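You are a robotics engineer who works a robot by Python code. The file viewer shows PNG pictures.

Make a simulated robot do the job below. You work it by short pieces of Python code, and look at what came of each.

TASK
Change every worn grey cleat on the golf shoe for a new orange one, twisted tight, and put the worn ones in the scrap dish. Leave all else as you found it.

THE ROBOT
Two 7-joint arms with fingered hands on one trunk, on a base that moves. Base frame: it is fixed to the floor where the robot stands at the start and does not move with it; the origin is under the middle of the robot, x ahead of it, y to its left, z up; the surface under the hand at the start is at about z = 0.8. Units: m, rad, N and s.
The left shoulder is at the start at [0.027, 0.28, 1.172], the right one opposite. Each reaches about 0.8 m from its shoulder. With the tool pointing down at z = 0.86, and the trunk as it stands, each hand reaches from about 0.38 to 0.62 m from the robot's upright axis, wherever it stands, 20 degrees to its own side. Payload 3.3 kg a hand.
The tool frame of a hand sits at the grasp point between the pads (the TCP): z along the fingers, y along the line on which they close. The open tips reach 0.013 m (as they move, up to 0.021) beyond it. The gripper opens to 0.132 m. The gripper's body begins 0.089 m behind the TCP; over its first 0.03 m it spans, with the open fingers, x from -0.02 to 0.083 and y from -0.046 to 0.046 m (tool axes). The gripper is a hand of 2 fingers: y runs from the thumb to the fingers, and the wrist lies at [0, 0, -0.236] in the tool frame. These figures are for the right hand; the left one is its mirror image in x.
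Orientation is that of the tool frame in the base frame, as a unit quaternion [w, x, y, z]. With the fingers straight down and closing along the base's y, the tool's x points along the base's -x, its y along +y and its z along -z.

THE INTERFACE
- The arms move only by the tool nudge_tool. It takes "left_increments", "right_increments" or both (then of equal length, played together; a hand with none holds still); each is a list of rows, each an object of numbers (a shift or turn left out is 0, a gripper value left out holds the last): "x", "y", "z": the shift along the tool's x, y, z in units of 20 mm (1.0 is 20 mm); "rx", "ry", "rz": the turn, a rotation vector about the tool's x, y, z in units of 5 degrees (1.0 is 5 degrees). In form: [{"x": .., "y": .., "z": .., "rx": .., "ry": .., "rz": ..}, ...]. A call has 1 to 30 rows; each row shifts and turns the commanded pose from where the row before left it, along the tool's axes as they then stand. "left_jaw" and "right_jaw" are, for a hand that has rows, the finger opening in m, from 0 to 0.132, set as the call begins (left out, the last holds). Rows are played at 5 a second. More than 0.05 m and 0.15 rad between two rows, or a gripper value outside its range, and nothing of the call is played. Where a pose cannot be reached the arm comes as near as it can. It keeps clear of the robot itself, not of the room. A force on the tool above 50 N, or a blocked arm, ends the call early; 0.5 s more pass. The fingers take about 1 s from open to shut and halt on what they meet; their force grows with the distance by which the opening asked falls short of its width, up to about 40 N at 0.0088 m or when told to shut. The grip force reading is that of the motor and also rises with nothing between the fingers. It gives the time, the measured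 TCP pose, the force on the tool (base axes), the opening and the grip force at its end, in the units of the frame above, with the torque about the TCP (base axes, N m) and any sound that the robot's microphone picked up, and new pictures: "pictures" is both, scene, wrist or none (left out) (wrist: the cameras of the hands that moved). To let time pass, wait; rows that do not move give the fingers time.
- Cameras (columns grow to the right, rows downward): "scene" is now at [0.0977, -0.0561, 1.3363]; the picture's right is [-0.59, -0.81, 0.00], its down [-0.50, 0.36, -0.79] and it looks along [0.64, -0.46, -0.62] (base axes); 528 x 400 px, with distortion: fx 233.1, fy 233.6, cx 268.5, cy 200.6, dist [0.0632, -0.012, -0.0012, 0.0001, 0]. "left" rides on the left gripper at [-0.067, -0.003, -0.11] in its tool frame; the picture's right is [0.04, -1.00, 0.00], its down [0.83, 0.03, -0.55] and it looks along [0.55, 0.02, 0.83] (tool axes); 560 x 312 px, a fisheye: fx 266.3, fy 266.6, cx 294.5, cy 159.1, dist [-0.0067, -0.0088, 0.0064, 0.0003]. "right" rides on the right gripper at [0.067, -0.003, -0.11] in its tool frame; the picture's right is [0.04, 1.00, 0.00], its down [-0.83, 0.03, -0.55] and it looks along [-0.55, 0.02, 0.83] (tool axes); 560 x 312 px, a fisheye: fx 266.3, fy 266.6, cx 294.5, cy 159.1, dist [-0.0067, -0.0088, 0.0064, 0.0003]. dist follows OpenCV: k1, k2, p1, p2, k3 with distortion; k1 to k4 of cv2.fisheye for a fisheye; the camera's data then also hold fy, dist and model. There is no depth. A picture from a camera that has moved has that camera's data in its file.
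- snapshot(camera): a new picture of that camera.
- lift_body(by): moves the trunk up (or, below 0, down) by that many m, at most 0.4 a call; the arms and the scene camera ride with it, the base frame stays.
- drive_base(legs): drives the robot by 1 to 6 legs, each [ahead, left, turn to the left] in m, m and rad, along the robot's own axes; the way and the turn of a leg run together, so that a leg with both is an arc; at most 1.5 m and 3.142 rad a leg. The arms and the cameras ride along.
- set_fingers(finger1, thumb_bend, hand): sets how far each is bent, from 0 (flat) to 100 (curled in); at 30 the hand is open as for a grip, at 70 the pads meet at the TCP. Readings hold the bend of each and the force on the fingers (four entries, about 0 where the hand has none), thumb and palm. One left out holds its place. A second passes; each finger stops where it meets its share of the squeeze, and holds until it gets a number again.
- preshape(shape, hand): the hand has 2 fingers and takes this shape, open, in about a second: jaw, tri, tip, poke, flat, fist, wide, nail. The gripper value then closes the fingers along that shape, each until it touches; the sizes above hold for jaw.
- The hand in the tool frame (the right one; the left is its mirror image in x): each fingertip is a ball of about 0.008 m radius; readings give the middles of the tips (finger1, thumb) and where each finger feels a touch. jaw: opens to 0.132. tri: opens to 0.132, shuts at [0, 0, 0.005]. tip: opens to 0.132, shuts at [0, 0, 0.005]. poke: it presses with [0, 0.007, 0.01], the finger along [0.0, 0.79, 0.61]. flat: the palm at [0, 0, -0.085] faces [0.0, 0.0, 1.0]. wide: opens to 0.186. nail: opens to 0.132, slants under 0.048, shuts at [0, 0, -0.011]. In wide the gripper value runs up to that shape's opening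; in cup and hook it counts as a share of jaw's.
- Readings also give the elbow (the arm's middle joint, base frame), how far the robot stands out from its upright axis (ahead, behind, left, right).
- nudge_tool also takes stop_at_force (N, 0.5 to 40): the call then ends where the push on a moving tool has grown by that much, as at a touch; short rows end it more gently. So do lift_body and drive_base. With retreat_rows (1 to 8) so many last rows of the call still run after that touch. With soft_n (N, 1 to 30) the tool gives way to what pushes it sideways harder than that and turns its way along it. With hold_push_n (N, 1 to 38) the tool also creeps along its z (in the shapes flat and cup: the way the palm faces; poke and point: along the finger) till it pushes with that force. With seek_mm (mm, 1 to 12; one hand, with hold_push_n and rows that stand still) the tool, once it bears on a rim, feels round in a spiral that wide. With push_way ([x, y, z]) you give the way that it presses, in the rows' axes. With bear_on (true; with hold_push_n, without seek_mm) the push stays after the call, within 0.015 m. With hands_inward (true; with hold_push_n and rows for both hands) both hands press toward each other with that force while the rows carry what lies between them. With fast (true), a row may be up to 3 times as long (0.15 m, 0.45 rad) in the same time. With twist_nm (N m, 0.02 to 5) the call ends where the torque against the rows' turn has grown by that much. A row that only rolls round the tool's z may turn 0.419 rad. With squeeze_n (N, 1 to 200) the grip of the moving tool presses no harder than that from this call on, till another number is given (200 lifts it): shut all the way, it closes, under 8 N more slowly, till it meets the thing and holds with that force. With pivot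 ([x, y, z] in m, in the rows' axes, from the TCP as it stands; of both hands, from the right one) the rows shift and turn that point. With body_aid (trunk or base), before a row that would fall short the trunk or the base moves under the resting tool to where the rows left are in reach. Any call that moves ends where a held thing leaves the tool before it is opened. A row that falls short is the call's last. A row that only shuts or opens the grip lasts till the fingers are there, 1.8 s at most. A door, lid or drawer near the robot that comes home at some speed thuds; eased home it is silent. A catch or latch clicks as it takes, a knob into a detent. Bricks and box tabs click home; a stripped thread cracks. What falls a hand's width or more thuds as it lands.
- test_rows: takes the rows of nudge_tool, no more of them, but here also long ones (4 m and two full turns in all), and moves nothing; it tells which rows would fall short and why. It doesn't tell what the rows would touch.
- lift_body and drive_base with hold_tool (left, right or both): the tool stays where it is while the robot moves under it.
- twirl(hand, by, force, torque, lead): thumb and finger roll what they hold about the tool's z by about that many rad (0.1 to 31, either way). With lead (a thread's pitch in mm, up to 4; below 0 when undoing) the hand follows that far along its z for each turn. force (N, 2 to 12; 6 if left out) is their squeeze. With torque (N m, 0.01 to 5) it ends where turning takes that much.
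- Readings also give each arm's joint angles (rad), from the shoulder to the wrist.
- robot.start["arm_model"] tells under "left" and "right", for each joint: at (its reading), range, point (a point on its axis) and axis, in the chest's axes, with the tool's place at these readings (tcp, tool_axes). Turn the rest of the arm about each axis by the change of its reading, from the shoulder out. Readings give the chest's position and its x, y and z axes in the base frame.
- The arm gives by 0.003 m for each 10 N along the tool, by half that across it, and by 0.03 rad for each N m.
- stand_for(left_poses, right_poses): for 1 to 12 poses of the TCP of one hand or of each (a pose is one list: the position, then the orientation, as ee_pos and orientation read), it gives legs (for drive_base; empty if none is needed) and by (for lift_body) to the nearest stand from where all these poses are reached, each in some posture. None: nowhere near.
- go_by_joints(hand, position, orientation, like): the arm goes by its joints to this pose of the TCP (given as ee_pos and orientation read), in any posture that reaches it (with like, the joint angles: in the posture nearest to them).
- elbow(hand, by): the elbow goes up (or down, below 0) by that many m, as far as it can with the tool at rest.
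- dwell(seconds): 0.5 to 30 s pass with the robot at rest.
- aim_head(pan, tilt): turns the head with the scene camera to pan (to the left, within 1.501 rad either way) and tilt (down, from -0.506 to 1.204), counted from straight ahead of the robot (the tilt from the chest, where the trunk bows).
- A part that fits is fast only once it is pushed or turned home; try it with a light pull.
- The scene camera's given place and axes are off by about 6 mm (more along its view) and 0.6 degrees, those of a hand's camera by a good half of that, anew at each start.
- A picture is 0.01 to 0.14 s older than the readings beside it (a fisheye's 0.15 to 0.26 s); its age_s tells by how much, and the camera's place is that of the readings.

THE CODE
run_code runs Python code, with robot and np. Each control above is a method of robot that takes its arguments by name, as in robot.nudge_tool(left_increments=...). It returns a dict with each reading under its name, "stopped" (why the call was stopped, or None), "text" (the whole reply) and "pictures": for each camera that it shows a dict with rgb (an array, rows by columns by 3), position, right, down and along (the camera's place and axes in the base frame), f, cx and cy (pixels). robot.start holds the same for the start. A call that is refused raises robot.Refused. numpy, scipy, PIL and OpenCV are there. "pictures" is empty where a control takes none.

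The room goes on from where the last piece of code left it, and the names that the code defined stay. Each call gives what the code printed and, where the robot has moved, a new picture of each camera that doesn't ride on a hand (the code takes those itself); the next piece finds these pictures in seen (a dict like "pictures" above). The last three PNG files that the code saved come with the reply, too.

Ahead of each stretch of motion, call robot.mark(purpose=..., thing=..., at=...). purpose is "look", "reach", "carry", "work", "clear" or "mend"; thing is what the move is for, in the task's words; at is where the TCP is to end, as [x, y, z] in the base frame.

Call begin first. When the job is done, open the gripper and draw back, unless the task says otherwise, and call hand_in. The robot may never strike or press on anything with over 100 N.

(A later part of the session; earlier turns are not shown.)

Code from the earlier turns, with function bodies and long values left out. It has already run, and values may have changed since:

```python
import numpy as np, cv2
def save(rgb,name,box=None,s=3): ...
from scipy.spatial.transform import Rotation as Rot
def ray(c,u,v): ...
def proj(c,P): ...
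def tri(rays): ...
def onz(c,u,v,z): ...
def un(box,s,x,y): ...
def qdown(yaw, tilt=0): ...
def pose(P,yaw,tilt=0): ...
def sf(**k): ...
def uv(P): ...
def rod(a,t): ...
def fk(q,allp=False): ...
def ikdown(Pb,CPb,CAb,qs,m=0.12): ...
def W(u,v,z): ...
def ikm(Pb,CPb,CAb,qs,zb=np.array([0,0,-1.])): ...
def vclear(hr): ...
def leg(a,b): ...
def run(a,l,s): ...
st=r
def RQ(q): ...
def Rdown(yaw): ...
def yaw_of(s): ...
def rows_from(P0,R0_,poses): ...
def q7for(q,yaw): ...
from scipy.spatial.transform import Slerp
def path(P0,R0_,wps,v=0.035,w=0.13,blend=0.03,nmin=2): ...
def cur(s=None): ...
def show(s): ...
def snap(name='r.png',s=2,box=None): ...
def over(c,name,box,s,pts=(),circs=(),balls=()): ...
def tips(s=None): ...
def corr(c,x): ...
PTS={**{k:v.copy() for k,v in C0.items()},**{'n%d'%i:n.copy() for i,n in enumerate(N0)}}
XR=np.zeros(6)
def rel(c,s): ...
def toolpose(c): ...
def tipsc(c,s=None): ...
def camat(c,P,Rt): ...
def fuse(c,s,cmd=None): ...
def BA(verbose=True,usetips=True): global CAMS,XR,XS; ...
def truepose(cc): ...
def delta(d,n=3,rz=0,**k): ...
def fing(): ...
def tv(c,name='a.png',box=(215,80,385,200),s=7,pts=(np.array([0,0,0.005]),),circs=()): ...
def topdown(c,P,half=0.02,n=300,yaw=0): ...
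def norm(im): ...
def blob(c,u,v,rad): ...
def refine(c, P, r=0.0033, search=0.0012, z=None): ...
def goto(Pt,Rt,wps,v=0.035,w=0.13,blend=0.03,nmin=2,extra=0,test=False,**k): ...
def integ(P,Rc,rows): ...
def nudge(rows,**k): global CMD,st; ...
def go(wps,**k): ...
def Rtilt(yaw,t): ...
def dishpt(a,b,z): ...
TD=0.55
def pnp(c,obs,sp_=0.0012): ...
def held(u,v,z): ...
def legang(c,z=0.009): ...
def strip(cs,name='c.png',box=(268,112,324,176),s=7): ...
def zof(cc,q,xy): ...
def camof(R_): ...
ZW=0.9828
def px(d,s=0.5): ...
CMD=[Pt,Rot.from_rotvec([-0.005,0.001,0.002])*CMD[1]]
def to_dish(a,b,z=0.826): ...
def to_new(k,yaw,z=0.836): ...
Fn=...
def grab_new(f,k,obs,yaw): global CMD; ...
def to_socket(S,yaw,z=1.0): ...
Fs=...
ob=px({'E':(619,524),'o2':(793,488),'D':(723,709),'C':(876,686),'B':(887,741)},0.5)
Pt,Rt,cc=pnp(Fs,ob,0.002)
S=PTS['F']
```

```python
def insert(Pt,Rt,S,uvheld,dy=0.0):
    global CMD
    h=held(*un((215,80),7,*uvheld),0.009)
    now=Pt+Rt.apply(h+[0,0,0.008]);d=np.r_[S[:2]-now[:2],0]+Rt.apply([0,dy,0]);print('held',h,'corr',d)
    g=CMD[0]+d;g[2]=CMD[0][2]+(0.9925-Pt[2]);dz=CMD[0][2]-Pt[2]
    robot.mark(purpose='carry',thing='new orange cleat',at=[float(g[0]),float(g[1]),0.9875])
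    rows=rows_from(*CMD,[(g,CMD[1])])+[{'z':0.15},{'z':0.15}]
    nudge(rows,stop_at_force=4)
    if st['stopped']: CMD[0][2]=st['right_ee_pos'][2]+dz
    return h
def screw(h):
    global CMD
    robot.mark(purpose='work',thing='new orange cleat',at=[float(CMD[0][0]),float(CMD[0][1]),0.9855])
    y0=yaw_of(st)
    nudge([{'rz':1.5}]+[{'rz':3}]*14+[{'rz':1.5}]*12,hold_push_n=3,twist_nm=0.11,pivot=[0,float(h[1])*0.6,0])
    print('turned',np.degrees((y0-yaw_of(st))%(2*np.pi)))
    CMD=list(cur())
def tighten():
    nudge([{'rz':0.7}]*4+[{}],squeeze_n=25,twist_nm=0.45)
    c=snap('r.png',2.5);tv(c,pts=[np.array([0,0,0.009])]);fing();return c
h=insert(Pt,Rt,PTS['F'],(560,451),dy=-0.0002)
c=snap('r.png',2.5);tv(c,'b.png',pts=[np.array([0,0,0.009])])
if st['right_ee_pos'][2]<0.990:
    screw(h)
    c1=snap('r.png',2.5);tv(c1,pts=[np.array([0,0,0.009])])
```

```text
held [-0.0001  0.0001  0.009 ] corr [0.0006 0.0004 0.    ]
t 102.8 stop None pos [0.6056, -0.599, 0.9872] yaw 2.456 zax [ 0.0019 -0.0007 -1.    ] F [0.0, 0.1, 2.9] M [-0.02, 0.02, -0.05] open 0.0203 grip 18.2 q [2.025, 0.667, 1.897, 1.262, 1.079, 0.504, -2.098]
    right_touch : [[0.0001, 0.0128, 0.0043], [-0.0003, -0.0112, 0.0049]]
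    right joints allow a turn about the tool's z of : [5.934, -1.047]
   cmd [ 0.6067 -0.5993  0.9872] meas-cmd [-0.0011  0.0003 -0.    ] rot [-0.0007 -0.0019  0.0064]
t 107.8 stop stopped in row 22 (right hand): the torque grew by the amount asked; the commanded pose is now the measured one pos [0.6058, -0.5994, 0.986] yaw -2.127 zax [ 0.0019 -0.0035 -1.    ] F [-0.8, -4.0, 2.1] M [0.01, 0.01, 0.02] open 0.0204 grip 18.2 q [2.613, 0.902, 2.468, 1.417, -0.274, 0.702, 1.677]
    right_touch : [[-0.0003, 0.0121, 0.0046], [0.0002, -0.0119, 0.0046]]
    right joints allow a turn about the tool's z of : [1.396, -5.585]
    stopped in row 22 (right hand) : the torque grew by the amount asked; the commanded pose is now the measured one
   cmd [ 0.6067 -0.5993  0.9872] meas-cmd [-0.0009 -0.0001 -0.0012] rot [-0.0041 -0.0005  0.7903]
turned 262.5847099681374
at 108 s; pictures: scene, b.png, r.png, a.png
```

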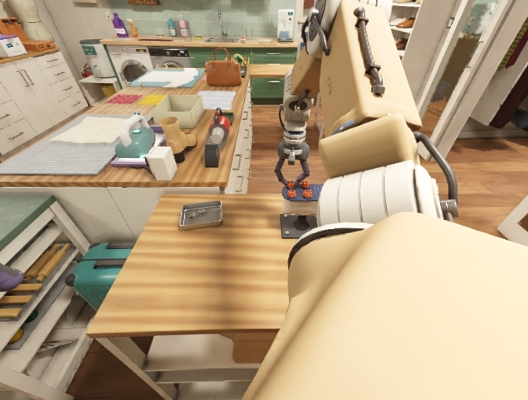

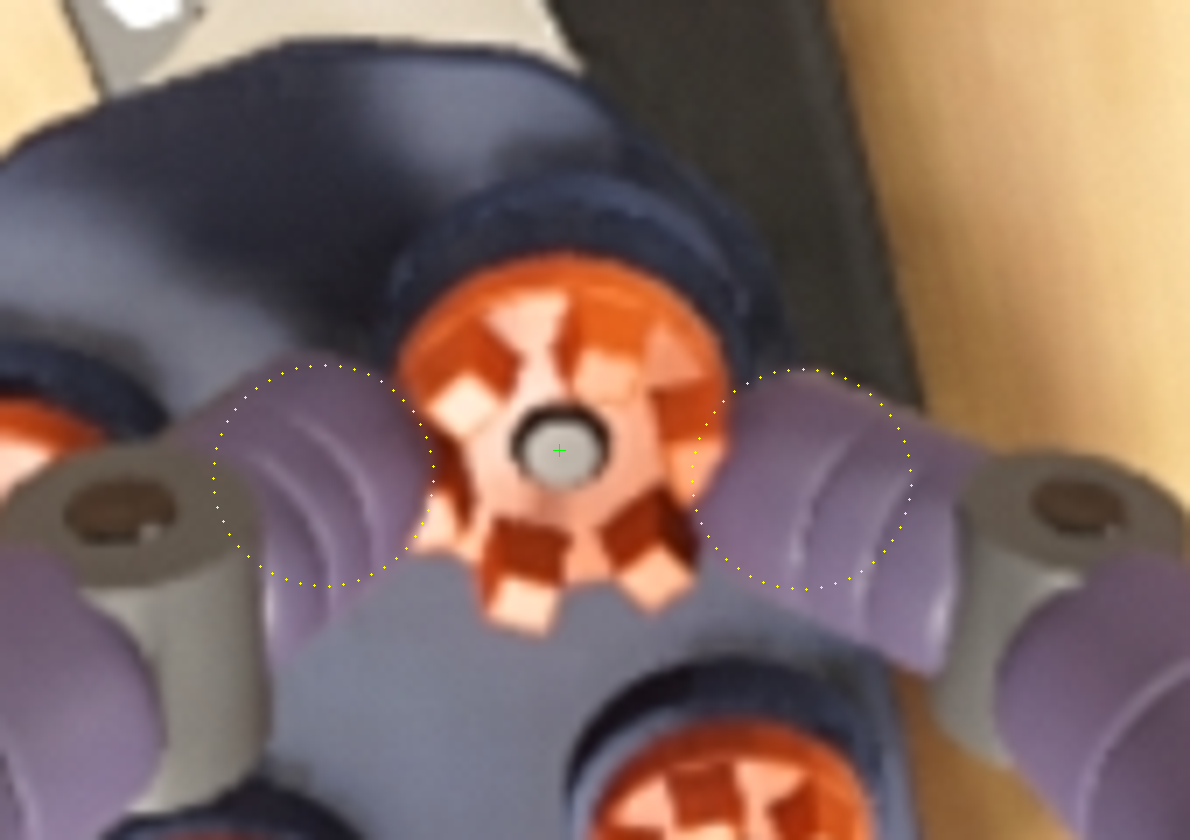

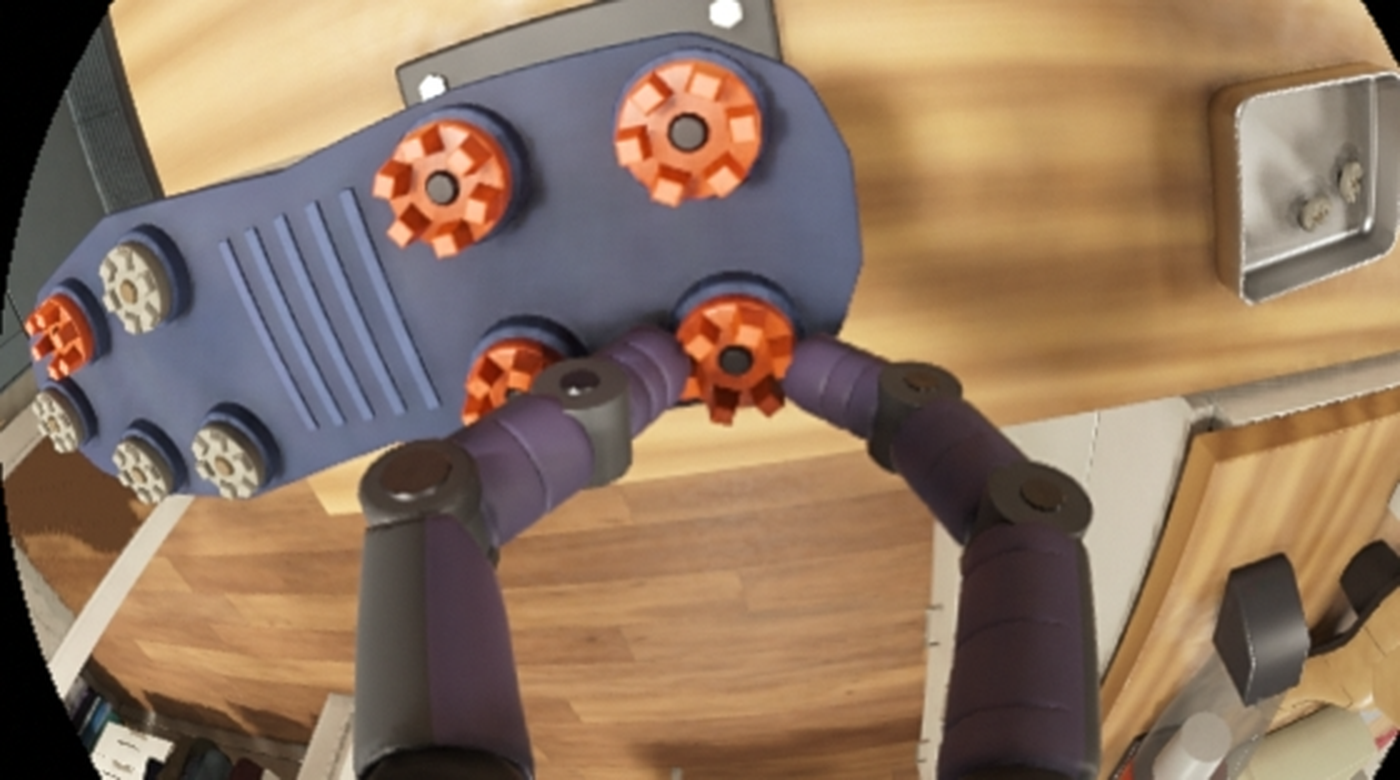

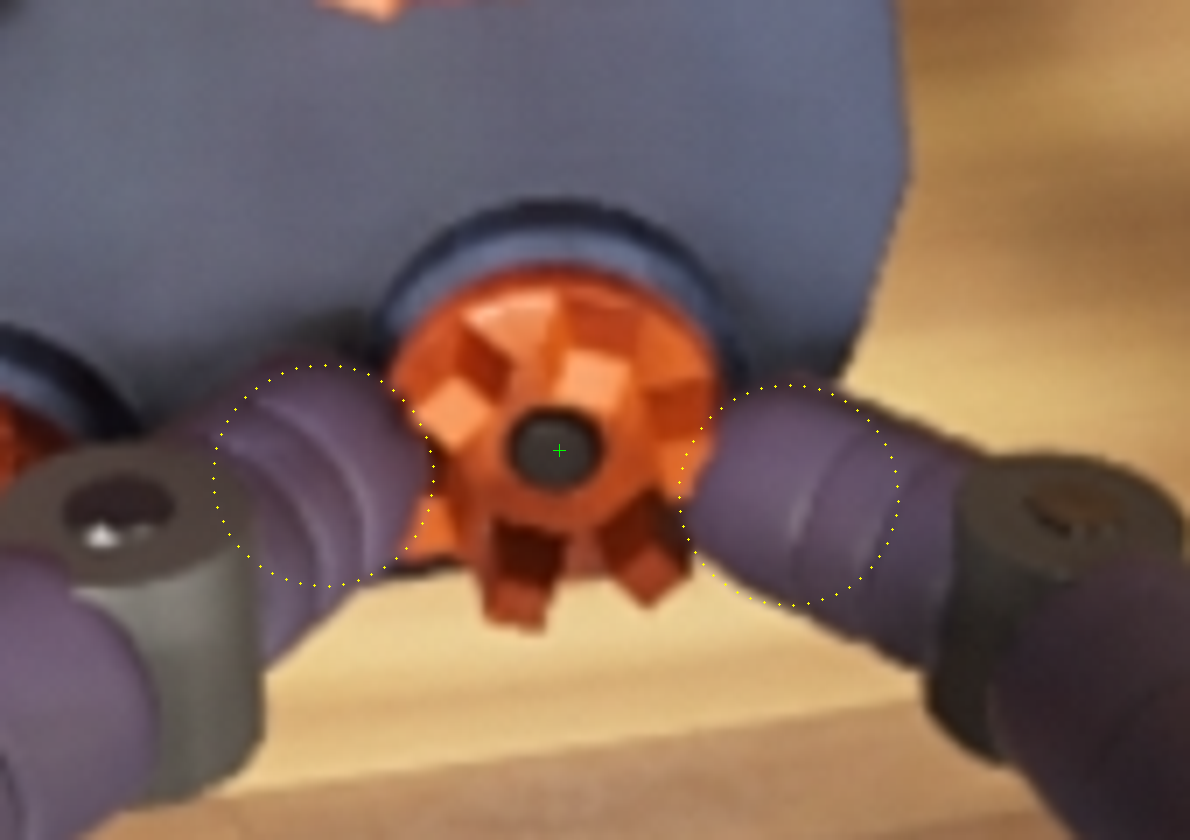

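```python
nudge([{'rz':0.8}]*4+[{}],squeeze_n=25,twist_nm=0.45);fing()
c2=snap('r.png',2.5);strip([c1,c2])
```

```text
t 109.1 stop None pos [0.6056, -0.5992, 0.9859] yaw -2.396 zax [ 0.0033 -0.003  -1.    ] F [-2.1, -2.0, 1.2] M [-0.04, 0.03, 0.34] open 0.0205 grip 24.7 q [2.613, 0.902, 2.464, 1.417, -0.265, 0.703, 1.95]
    right_touch : [[-0.0008, 0.0127, 0.005], [0.0008, -0.0124, 0.0048]]
    right joints allow a turn about the tool's z of : [1.047, -5.934]
   cmd [ 0.6058 -0.5994  0.986 ] meas-cmd [-0.0002  0.0002 -0.0001] rot [ 0.0005 -0.0013  0.0097]
{'bend': [65.0, 64.0], 'finger forces': [25.3, 0.0, 0.0, 0.1, 25.7, 0.0], 'fingertips': [[-0.0004, 0.0167, 0.0043], [-0.0001, -0.0171, 0.0046]], 'touch': [[-0.0008, 0.0127, 0.005], [0.0008, -0.0124, 0.0048]]}
at 109 s; pictures: scene, r.png, c.png
```

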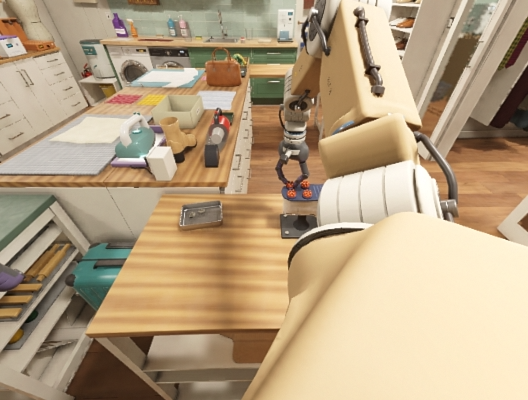

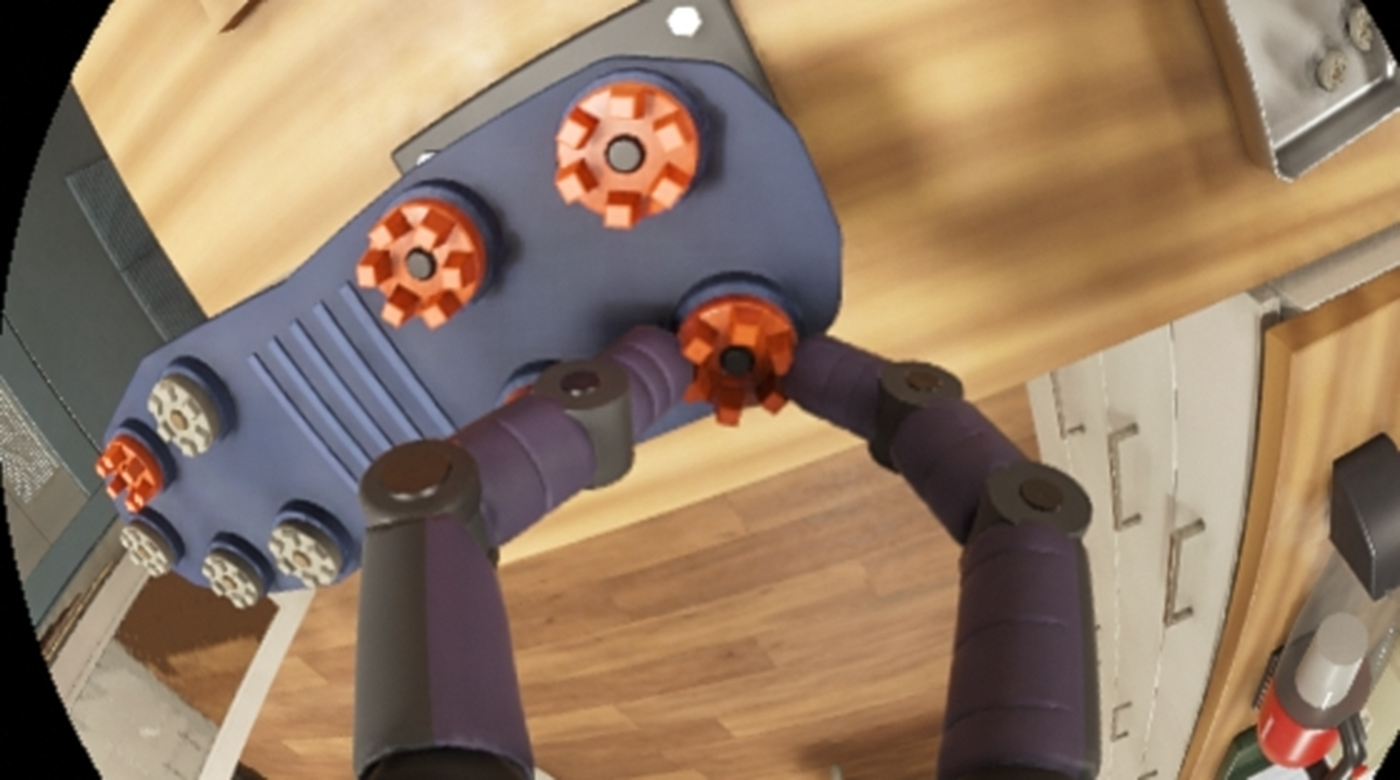

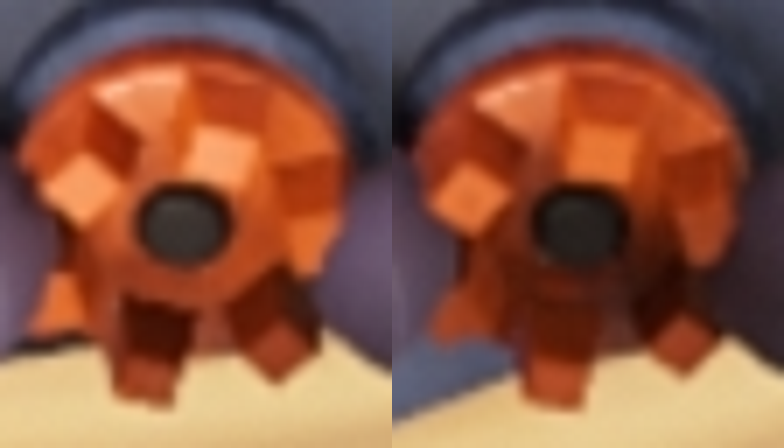

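```python
def release_to(k,yaw):
    global CMD
    robot.mark(purpose='clear',thing='new orange cleat',at=[float(CMD[0][0]),float(CMD[0][1]),1.01])
    nudge([{'rz':-0.1}],right_jaw=0.032)
    g=np.r_[PTS[k][:2],ZW+0.002]
    robot.mark(purpose='reach',thing='worn grey cleat',at=[float(x) for x in g])
    go([(np.r_[CMD[0][:2],1.014],CMD[1]),(np.r_[g[:2],1.014],Rdown(yaw)),(g,Rdown(yaw))],v=0.02,blend=0.012,extra=1,right_jaw=0.036);fing()
    c=snap('r.png',2.5);tv(c,pts=[np.array([0,0,0.0084])]);return fuse(c,st,CMD[0])
Fw=release_to('D',-2.716)
```

```text
t 109.8 stop None pos [0.6065, -0.5978, 0.9852] yaw -2.399 zax [ 0.0033 -0.003  -1.    ] F [-0.7, 0.6, -0.2] M [0.01, -0.03, 0.0] open 0.0284 grip 0.0 q [2.587, 0.881, 2.435, 1.421, -0.19, 0.71, 1.997]
    right joints allow a turn about the tool's z of : [1.047, -5.934]
   cmd [ 0.6058 -0.5994  0.986 ] meas-cmd [ 0.0007  0.0016 -0.0008] rot [ 0.0005 -0.0014 -0.0016]
t 112.8 stop None pos [0.4762, -0.4943, 0.985] yaw -2.708 zax [-0.0035 -0.0028 -1.    ] F [0.2, -0.3, 0.8] M [-0.04, 0.01, 0.0] open 0.0367 grip 0.0 q [2.672, 0.876, 1.712, 1.606, 0.442, 0.565, 2.271]
    right joints allow a turn about the tool's z of : [0.873, -5.76]
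   cmd [ 0.4766 -0.4946  0.9848] meas-cmd [-0.0004  0.0003  0.0002] rot [-0.0028  0.0035  0.0076]
{'bend': [59.0, 59.0], 'finger forces': [0.0, 0.0, 0.0, 0.1, 0.0, 0.0], 'fingertips': [[0.0, 0.0258, 0.0051], [0.0003, -0.0254, 0.0053]]}
at 113 s; pictures: scene, r.png, a.png
```

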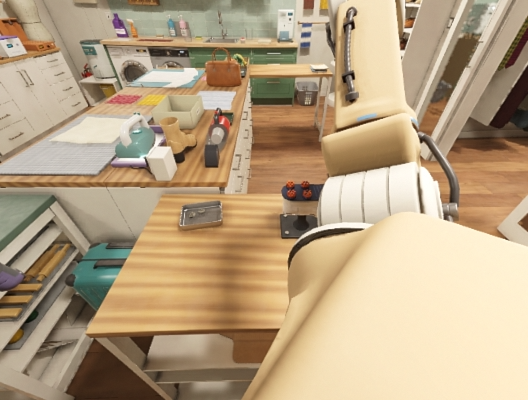

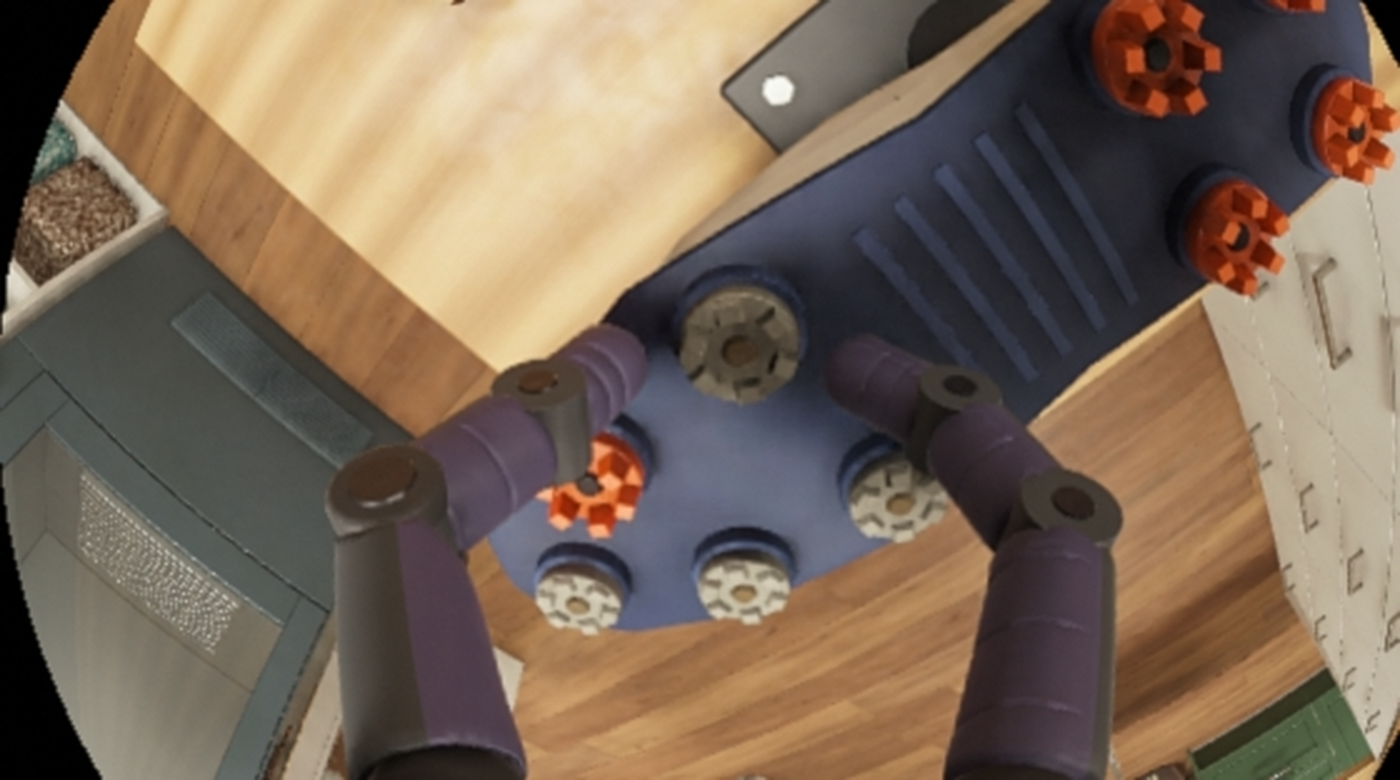

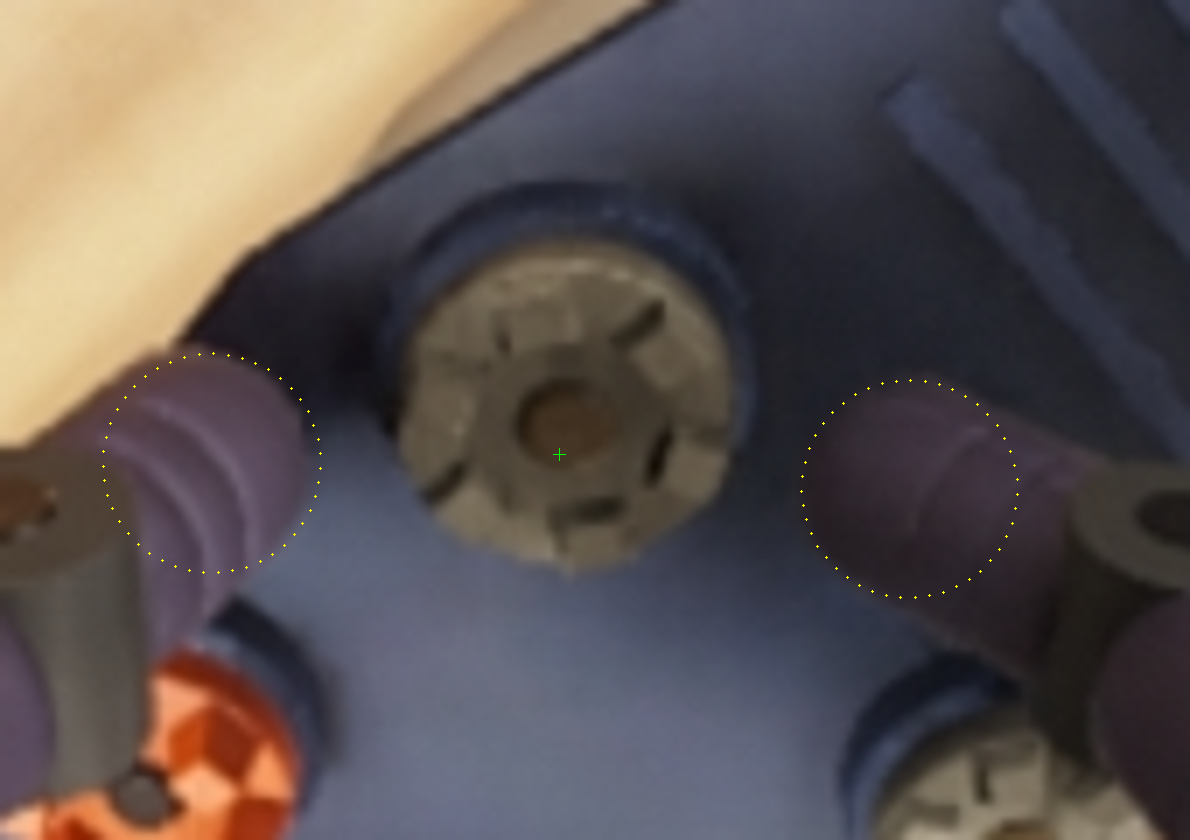

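```python
def grip_worn(f,k,obs,q,yaw):
    global CMD
    Pt,Rt,cc=pnp(f,obs+[(PTS[k],np.array(un((215,80),7,*q)),0.2)],0.002);print(Pt,Pt-CMD[0],Rt.apply([0,0,1]))
    CMD=[Pt,Rot.concatenate([Rt,cur()[1]]).mean()]
    g=np.r_[PTS[k][:2],PTS[k][2]+0.0061]
    robot.mark(purpose='work',thing='worn grey cleat',at=[float(x) for x in g])
    go([(g,Rdown(yaw))],nmin=1,v=1,w=1,extra=3,right_jaw=0.0,squeeze_n=18);fing()
    c0=snap('r.png',2.5);tv(c0,'b.png',pts=[np.array([0,0,0.0061])]);return c0
def loosen(c0):
    nudge([{'rz':-0.8},{'rz':-1},{'rz':-1.2},{'rz':-1.4}],twist_nm=0.4);fing()
    c1=snap('r.png',2.5);strip([c0,c1])
c0=grip_worn(Fw,'D',px({'o1':(588,484),'A':(578,606),'B':(744,594),'C':(900,503),'E':(1157,54),'o2':(1240,237),'F':(1356,135)},0.55),(567,424),-2.716)
loosen(c0)
```

```text
pnp res [ 0.6  0.7  0.3  0.5 -0.4 -1.2  0.   0.6  0.  -0.2 -0.8 -0.4  0.1 -2.8
  0.2  0.9]
[ 0.4753 -0.4946  0.9877] [-0.0013 -0.      0.0029] [-0.0034 -0.0015 -1.    ]
t 114.2 stop None pos [0.4781, -0.4944, 0.9815] yaw -2.717 zax [-0.0039 -0.0008 -1.    ] F [-0.8, 0.9, 1.5] M [0.02, 0.01, -0.01] open 0.0221 grip 4.9 q [2.665, 0.883, 1.726, 1.604, 0.433, 0.56, 2.279]
    left_mean force : [-0.18, 0.03, 0.06]
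    right_mean force : [-0.47, 0.89, 1.32]
    right_touch : [[-0.0003, 0.0155, 0.0079], [0.0002, -0.0134, 0.0073]]
    right joints allow a turn about the tool's z of : [0.873, -5.76]
   cmd [ 0.4766 -0.4946  0.9831] meas-cmd [ 0.0015  0.0002 -0.0016] rot [-0.0008  0.0039 -0.0006]
{'bend': [64.0, 64.0], 'finger forces': [3.8, 0.0, 0.0, 0.0, 5.2, 0.1], 'fingertips': [[-0.0001, 0.0189, 0.005], [0.0005, -0.0185, 0.0054]], 'touch': [[-0.0003, 0.0155, 0.0079], [0.0002, -0.0134, 0.0073]]}
t 115.5 stop None pos [0.4788, -0.4934, 0.9809] yaw -2.342 zax [-0.0008  0.0018 -1.    ] F [2.0, 3.5, 1.8] M [0.03, 0.03, -0.11] open 0.0209 grip 11.1 q [2.585, 0.881, 1.712, 1.595, 0.538, 0.548, 1.957]
    right_touch : [[-0.0005, 0.0131, 0.0046], [-0.0012, -0.0124, 0.005]]
    right joints allow a turn about the tool's z of : [1.222, -5.411]
   cmd [ 0.4766 -0.4946  0.9831] meas-cmd [ 0.0022  0.0012 -0.0022] rot [ 0.0018  0.0008 -0.0103]
{'bend': [64.0, 64.0], 'finger forces': [6.5, 0.0, 0.0, 0.1, 10.1, 0.0], 'fingertips': [[-0.0001, 0.018, 0.0048], [0.0, -0.0182, 0.005]], 'touch': [[-0.0005, 0.0131, 0.0046], [-0.0012, -0.0124, 0.005]]}
at 115 s; pictures: scene, b.png, r.png, c.png
```

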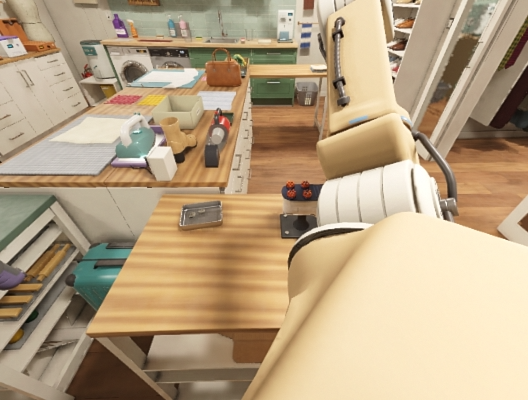

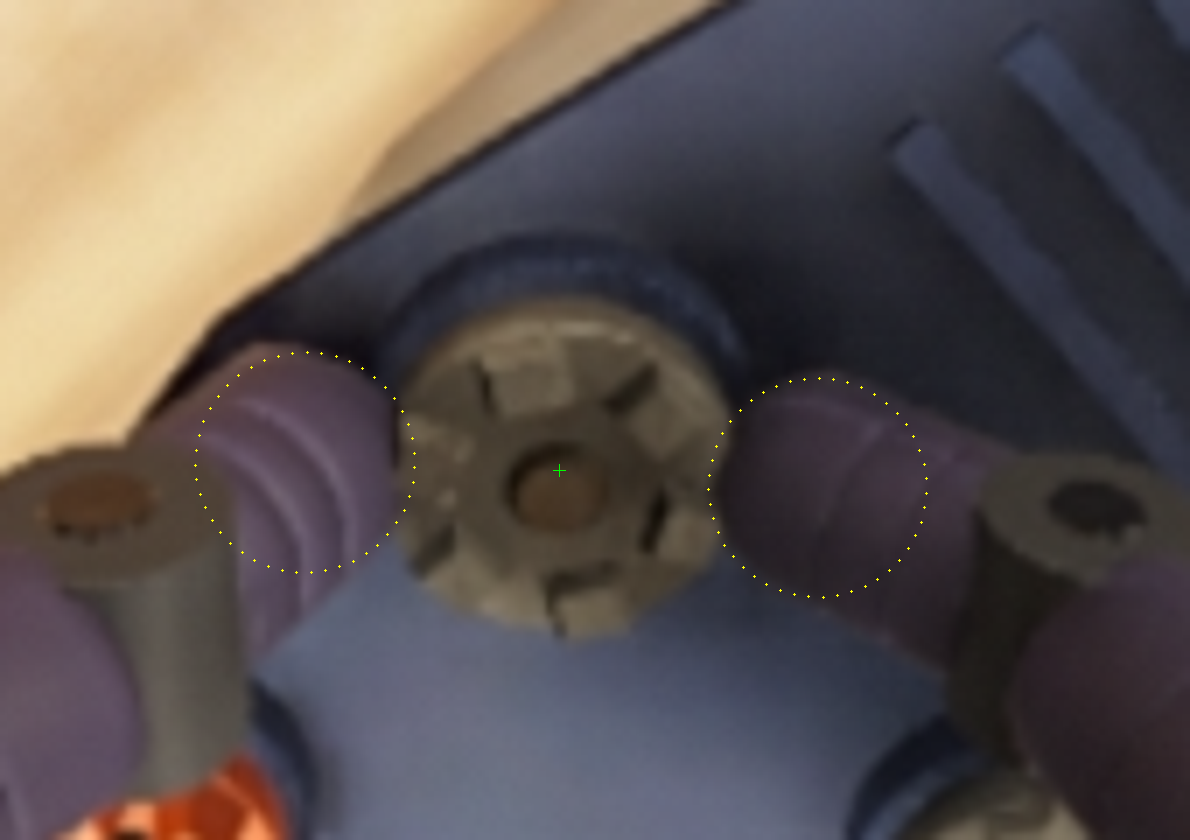

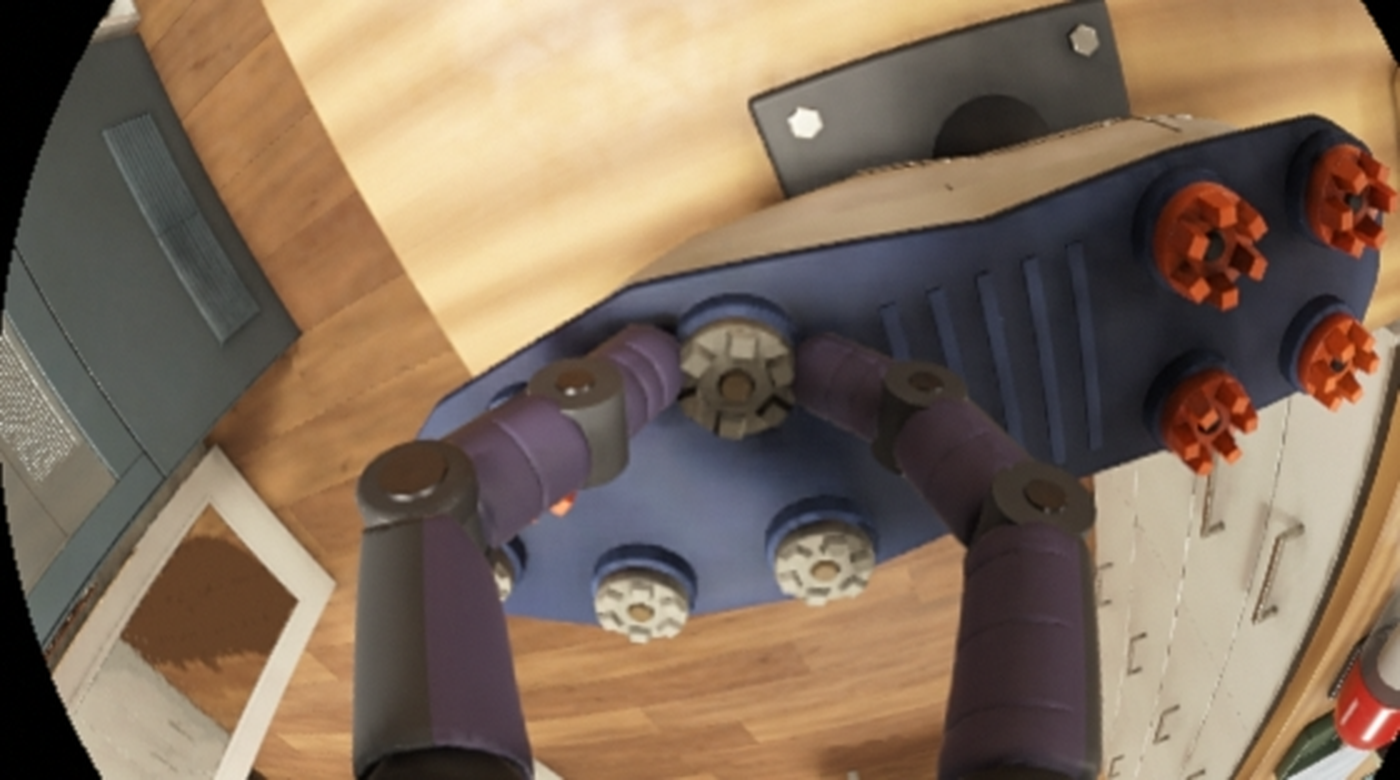

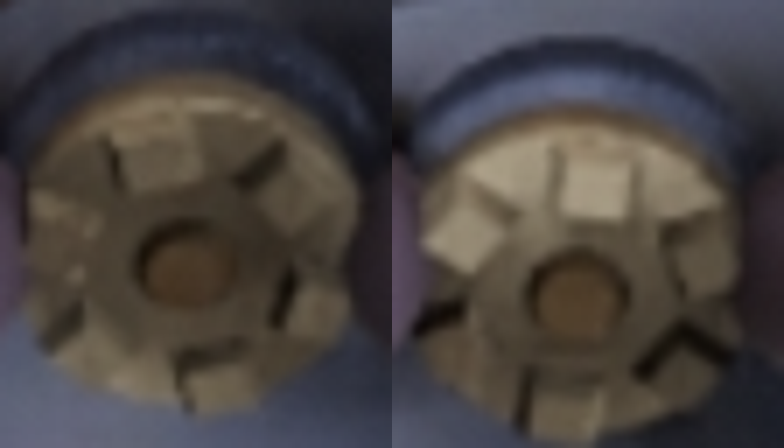

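```python
CMD[0]=CMD[0]+[0.001,0.0003,-0.0025]
g=np.r_[PTS['D'][:2],PTS['D'][2]+0.0061]
robot.mark(purpose='mend',thing='worn grey cleat',at=[float(x) for x in g])
go([(g,CMD[1])],nmin=2,extra=3,right_jaw=0.03);fing()
c=snap('r.png',2.5);tv(c,pts=[np.array([0,0,0.0061])]);Fw=fuse(c,st,CMD[0])
```

```text
t 116.6 stop None pos [0.4769, -0.4956, 0.9829] yaw -2.338 zax [-0.0045  0.0003 -1.    ] F [-0.5, 0.7, -0.6] M [-0.06, 0.01, 0.01] open 0.0288 grip 0.1 q [2.592, 0.878, 1.705, 1.592, 0.541, 0.55, 1.955]
    left_mean force : [0.04, 0.44, 0.04]
    right_mean force : [0.04, -0.07, 0.06]
    right joints allow a turn about the tool's z of : [1.222, -5.411]
   cmd [ 0.4766 -0.4946  0.9831] meas-cmd [ 0.0003 -0.001  -0.0002] rot [ 0.0003  0.0045 -0.0058]
{'bend': [61.0, 62.0], 'finger forces': [0.0, 0.0, 0.1, 0.1, 0.1, 0.0], 'fingertips': [[0.0, 0.0221, 0.005], [-0.0002, -0.0228, 0.0054]]}
at 117 s; pictures: scene, r.png, a.png
```

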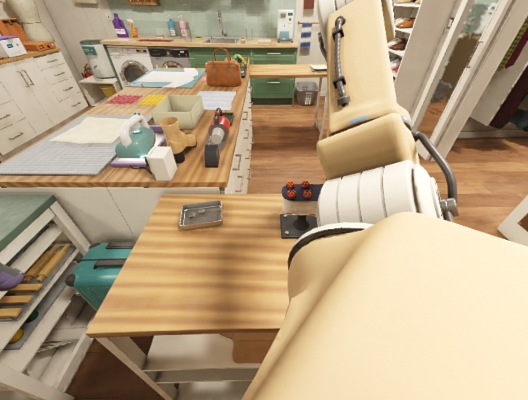

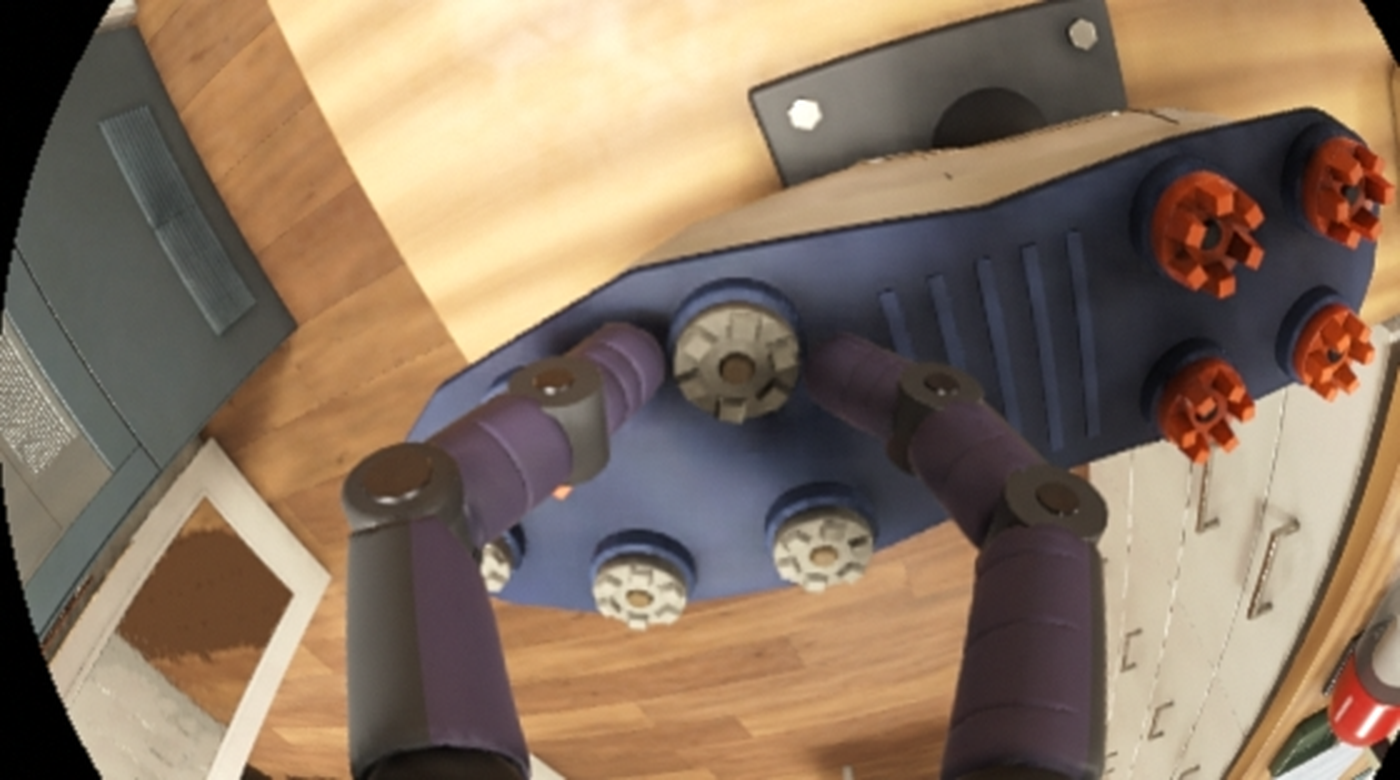

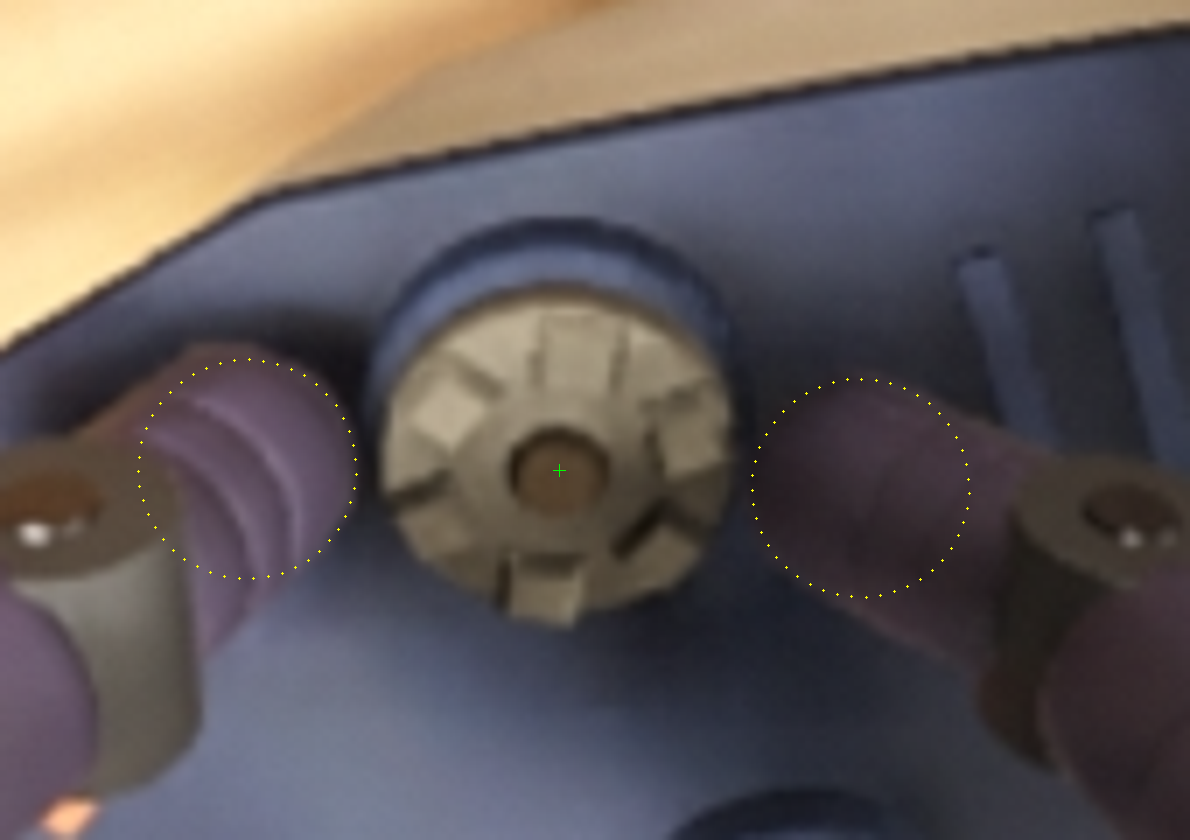

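```python
def shut(n=18,rows=None):
    nudge((rows or [{}])+[{},{}],right_jaw=0.0,squeeze_n=n)
    for i in range(2):
        if st['right_grip_force']<n-2.5: nudge([{},{}])
    fing()
robot.mark(purpose='work',thing='worn grey cleat',at=[float(x) for x in g])
shut(18)
c0=snap('r.png',2.5);tv(c0,'b.png',pts=[np.array([0,0,0.0061])])
if st['right_grip_force']>15: loosen(c0)
```

```text
t 118.0 stop None pos [0.4768, -0.4954, 0.9829] yaw -2.338 zax [-0.0045  0.0003 -1.    ] F [-0.2, 0.2, -0.7] M [0.01, 0.0, 0.07] open 0.0234 grip 18.0 q [2.59, 0.878, 1.705, 1.592, 0.541, 0.55, 1.955]
    left_mean force : [0.18, -0.03, 0.01]
    right_mean force : [-0.32, 0.23, 0.11]
    right_touch : [[-0.001, 0.0138, 0.0057], [0.0009, -0.0123, 0.0051]]
    right joints allow a turn about the tool's z of : [1.222, -5.411]
   cmd [ 0.4766 -0.4946  0.9831] meas-cmd [ 0.0002 -0.0008 -0.0002] rot [ 0.0003  0.0045 -0.0058]
{'bend': [64.0, 63.0], 'finger forces': [14.4, 0.0, 0.0, 0.1, 14.5, 0.1], 'fingertips': [[-0.0001, 0.0176, 0.0044], [0.0001, -0.0171, 0.0039]], 'touch': [[-0.001, 0.0138, 0.0057], [0.0009, -0.0123, 0.0051]]}
t 119.2 stop None pos [0.4755, -0.496, 0.9847] yaw -1.952 zax [ 0.0033  0.0022 -1.    ] F [-1.1, 1.1, 2.8] M [0.02, -0.04, -0.19] open 0.0231 grip 18.1 q [2.517, 0.881, 1.686, 1.566, 0.649, 0.545, 1.627]
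    right_touch : [[0.0004, 0.0127, 0.0066], [0.0007, -0.0124, 0.006]]
    right joints allow a turn about the tool's z of : [1.571, -4.887]
   cmd [ 0.4766 -0.4946  0.9831] meas-cmd [-0.0011 -0.0014  0.0016] rot [ 0.0022 -0.0033 -0.0042]
{'bend': [65.0, 63.0], 'finger forces': [14.3, 0.0, 0.0, 0.0, 15.1, 0.1], 'fingertips': [[-0.0005, 0.0165, 0.0041], [-0.0005, -0.0167, 0.0027]], 'touch': [[0.0004, 0.0127, 0.0066], [0.0007, -0.0124, 0.006]]}
at 119 s; pictures: scene, b.png, r.png, c.png
```

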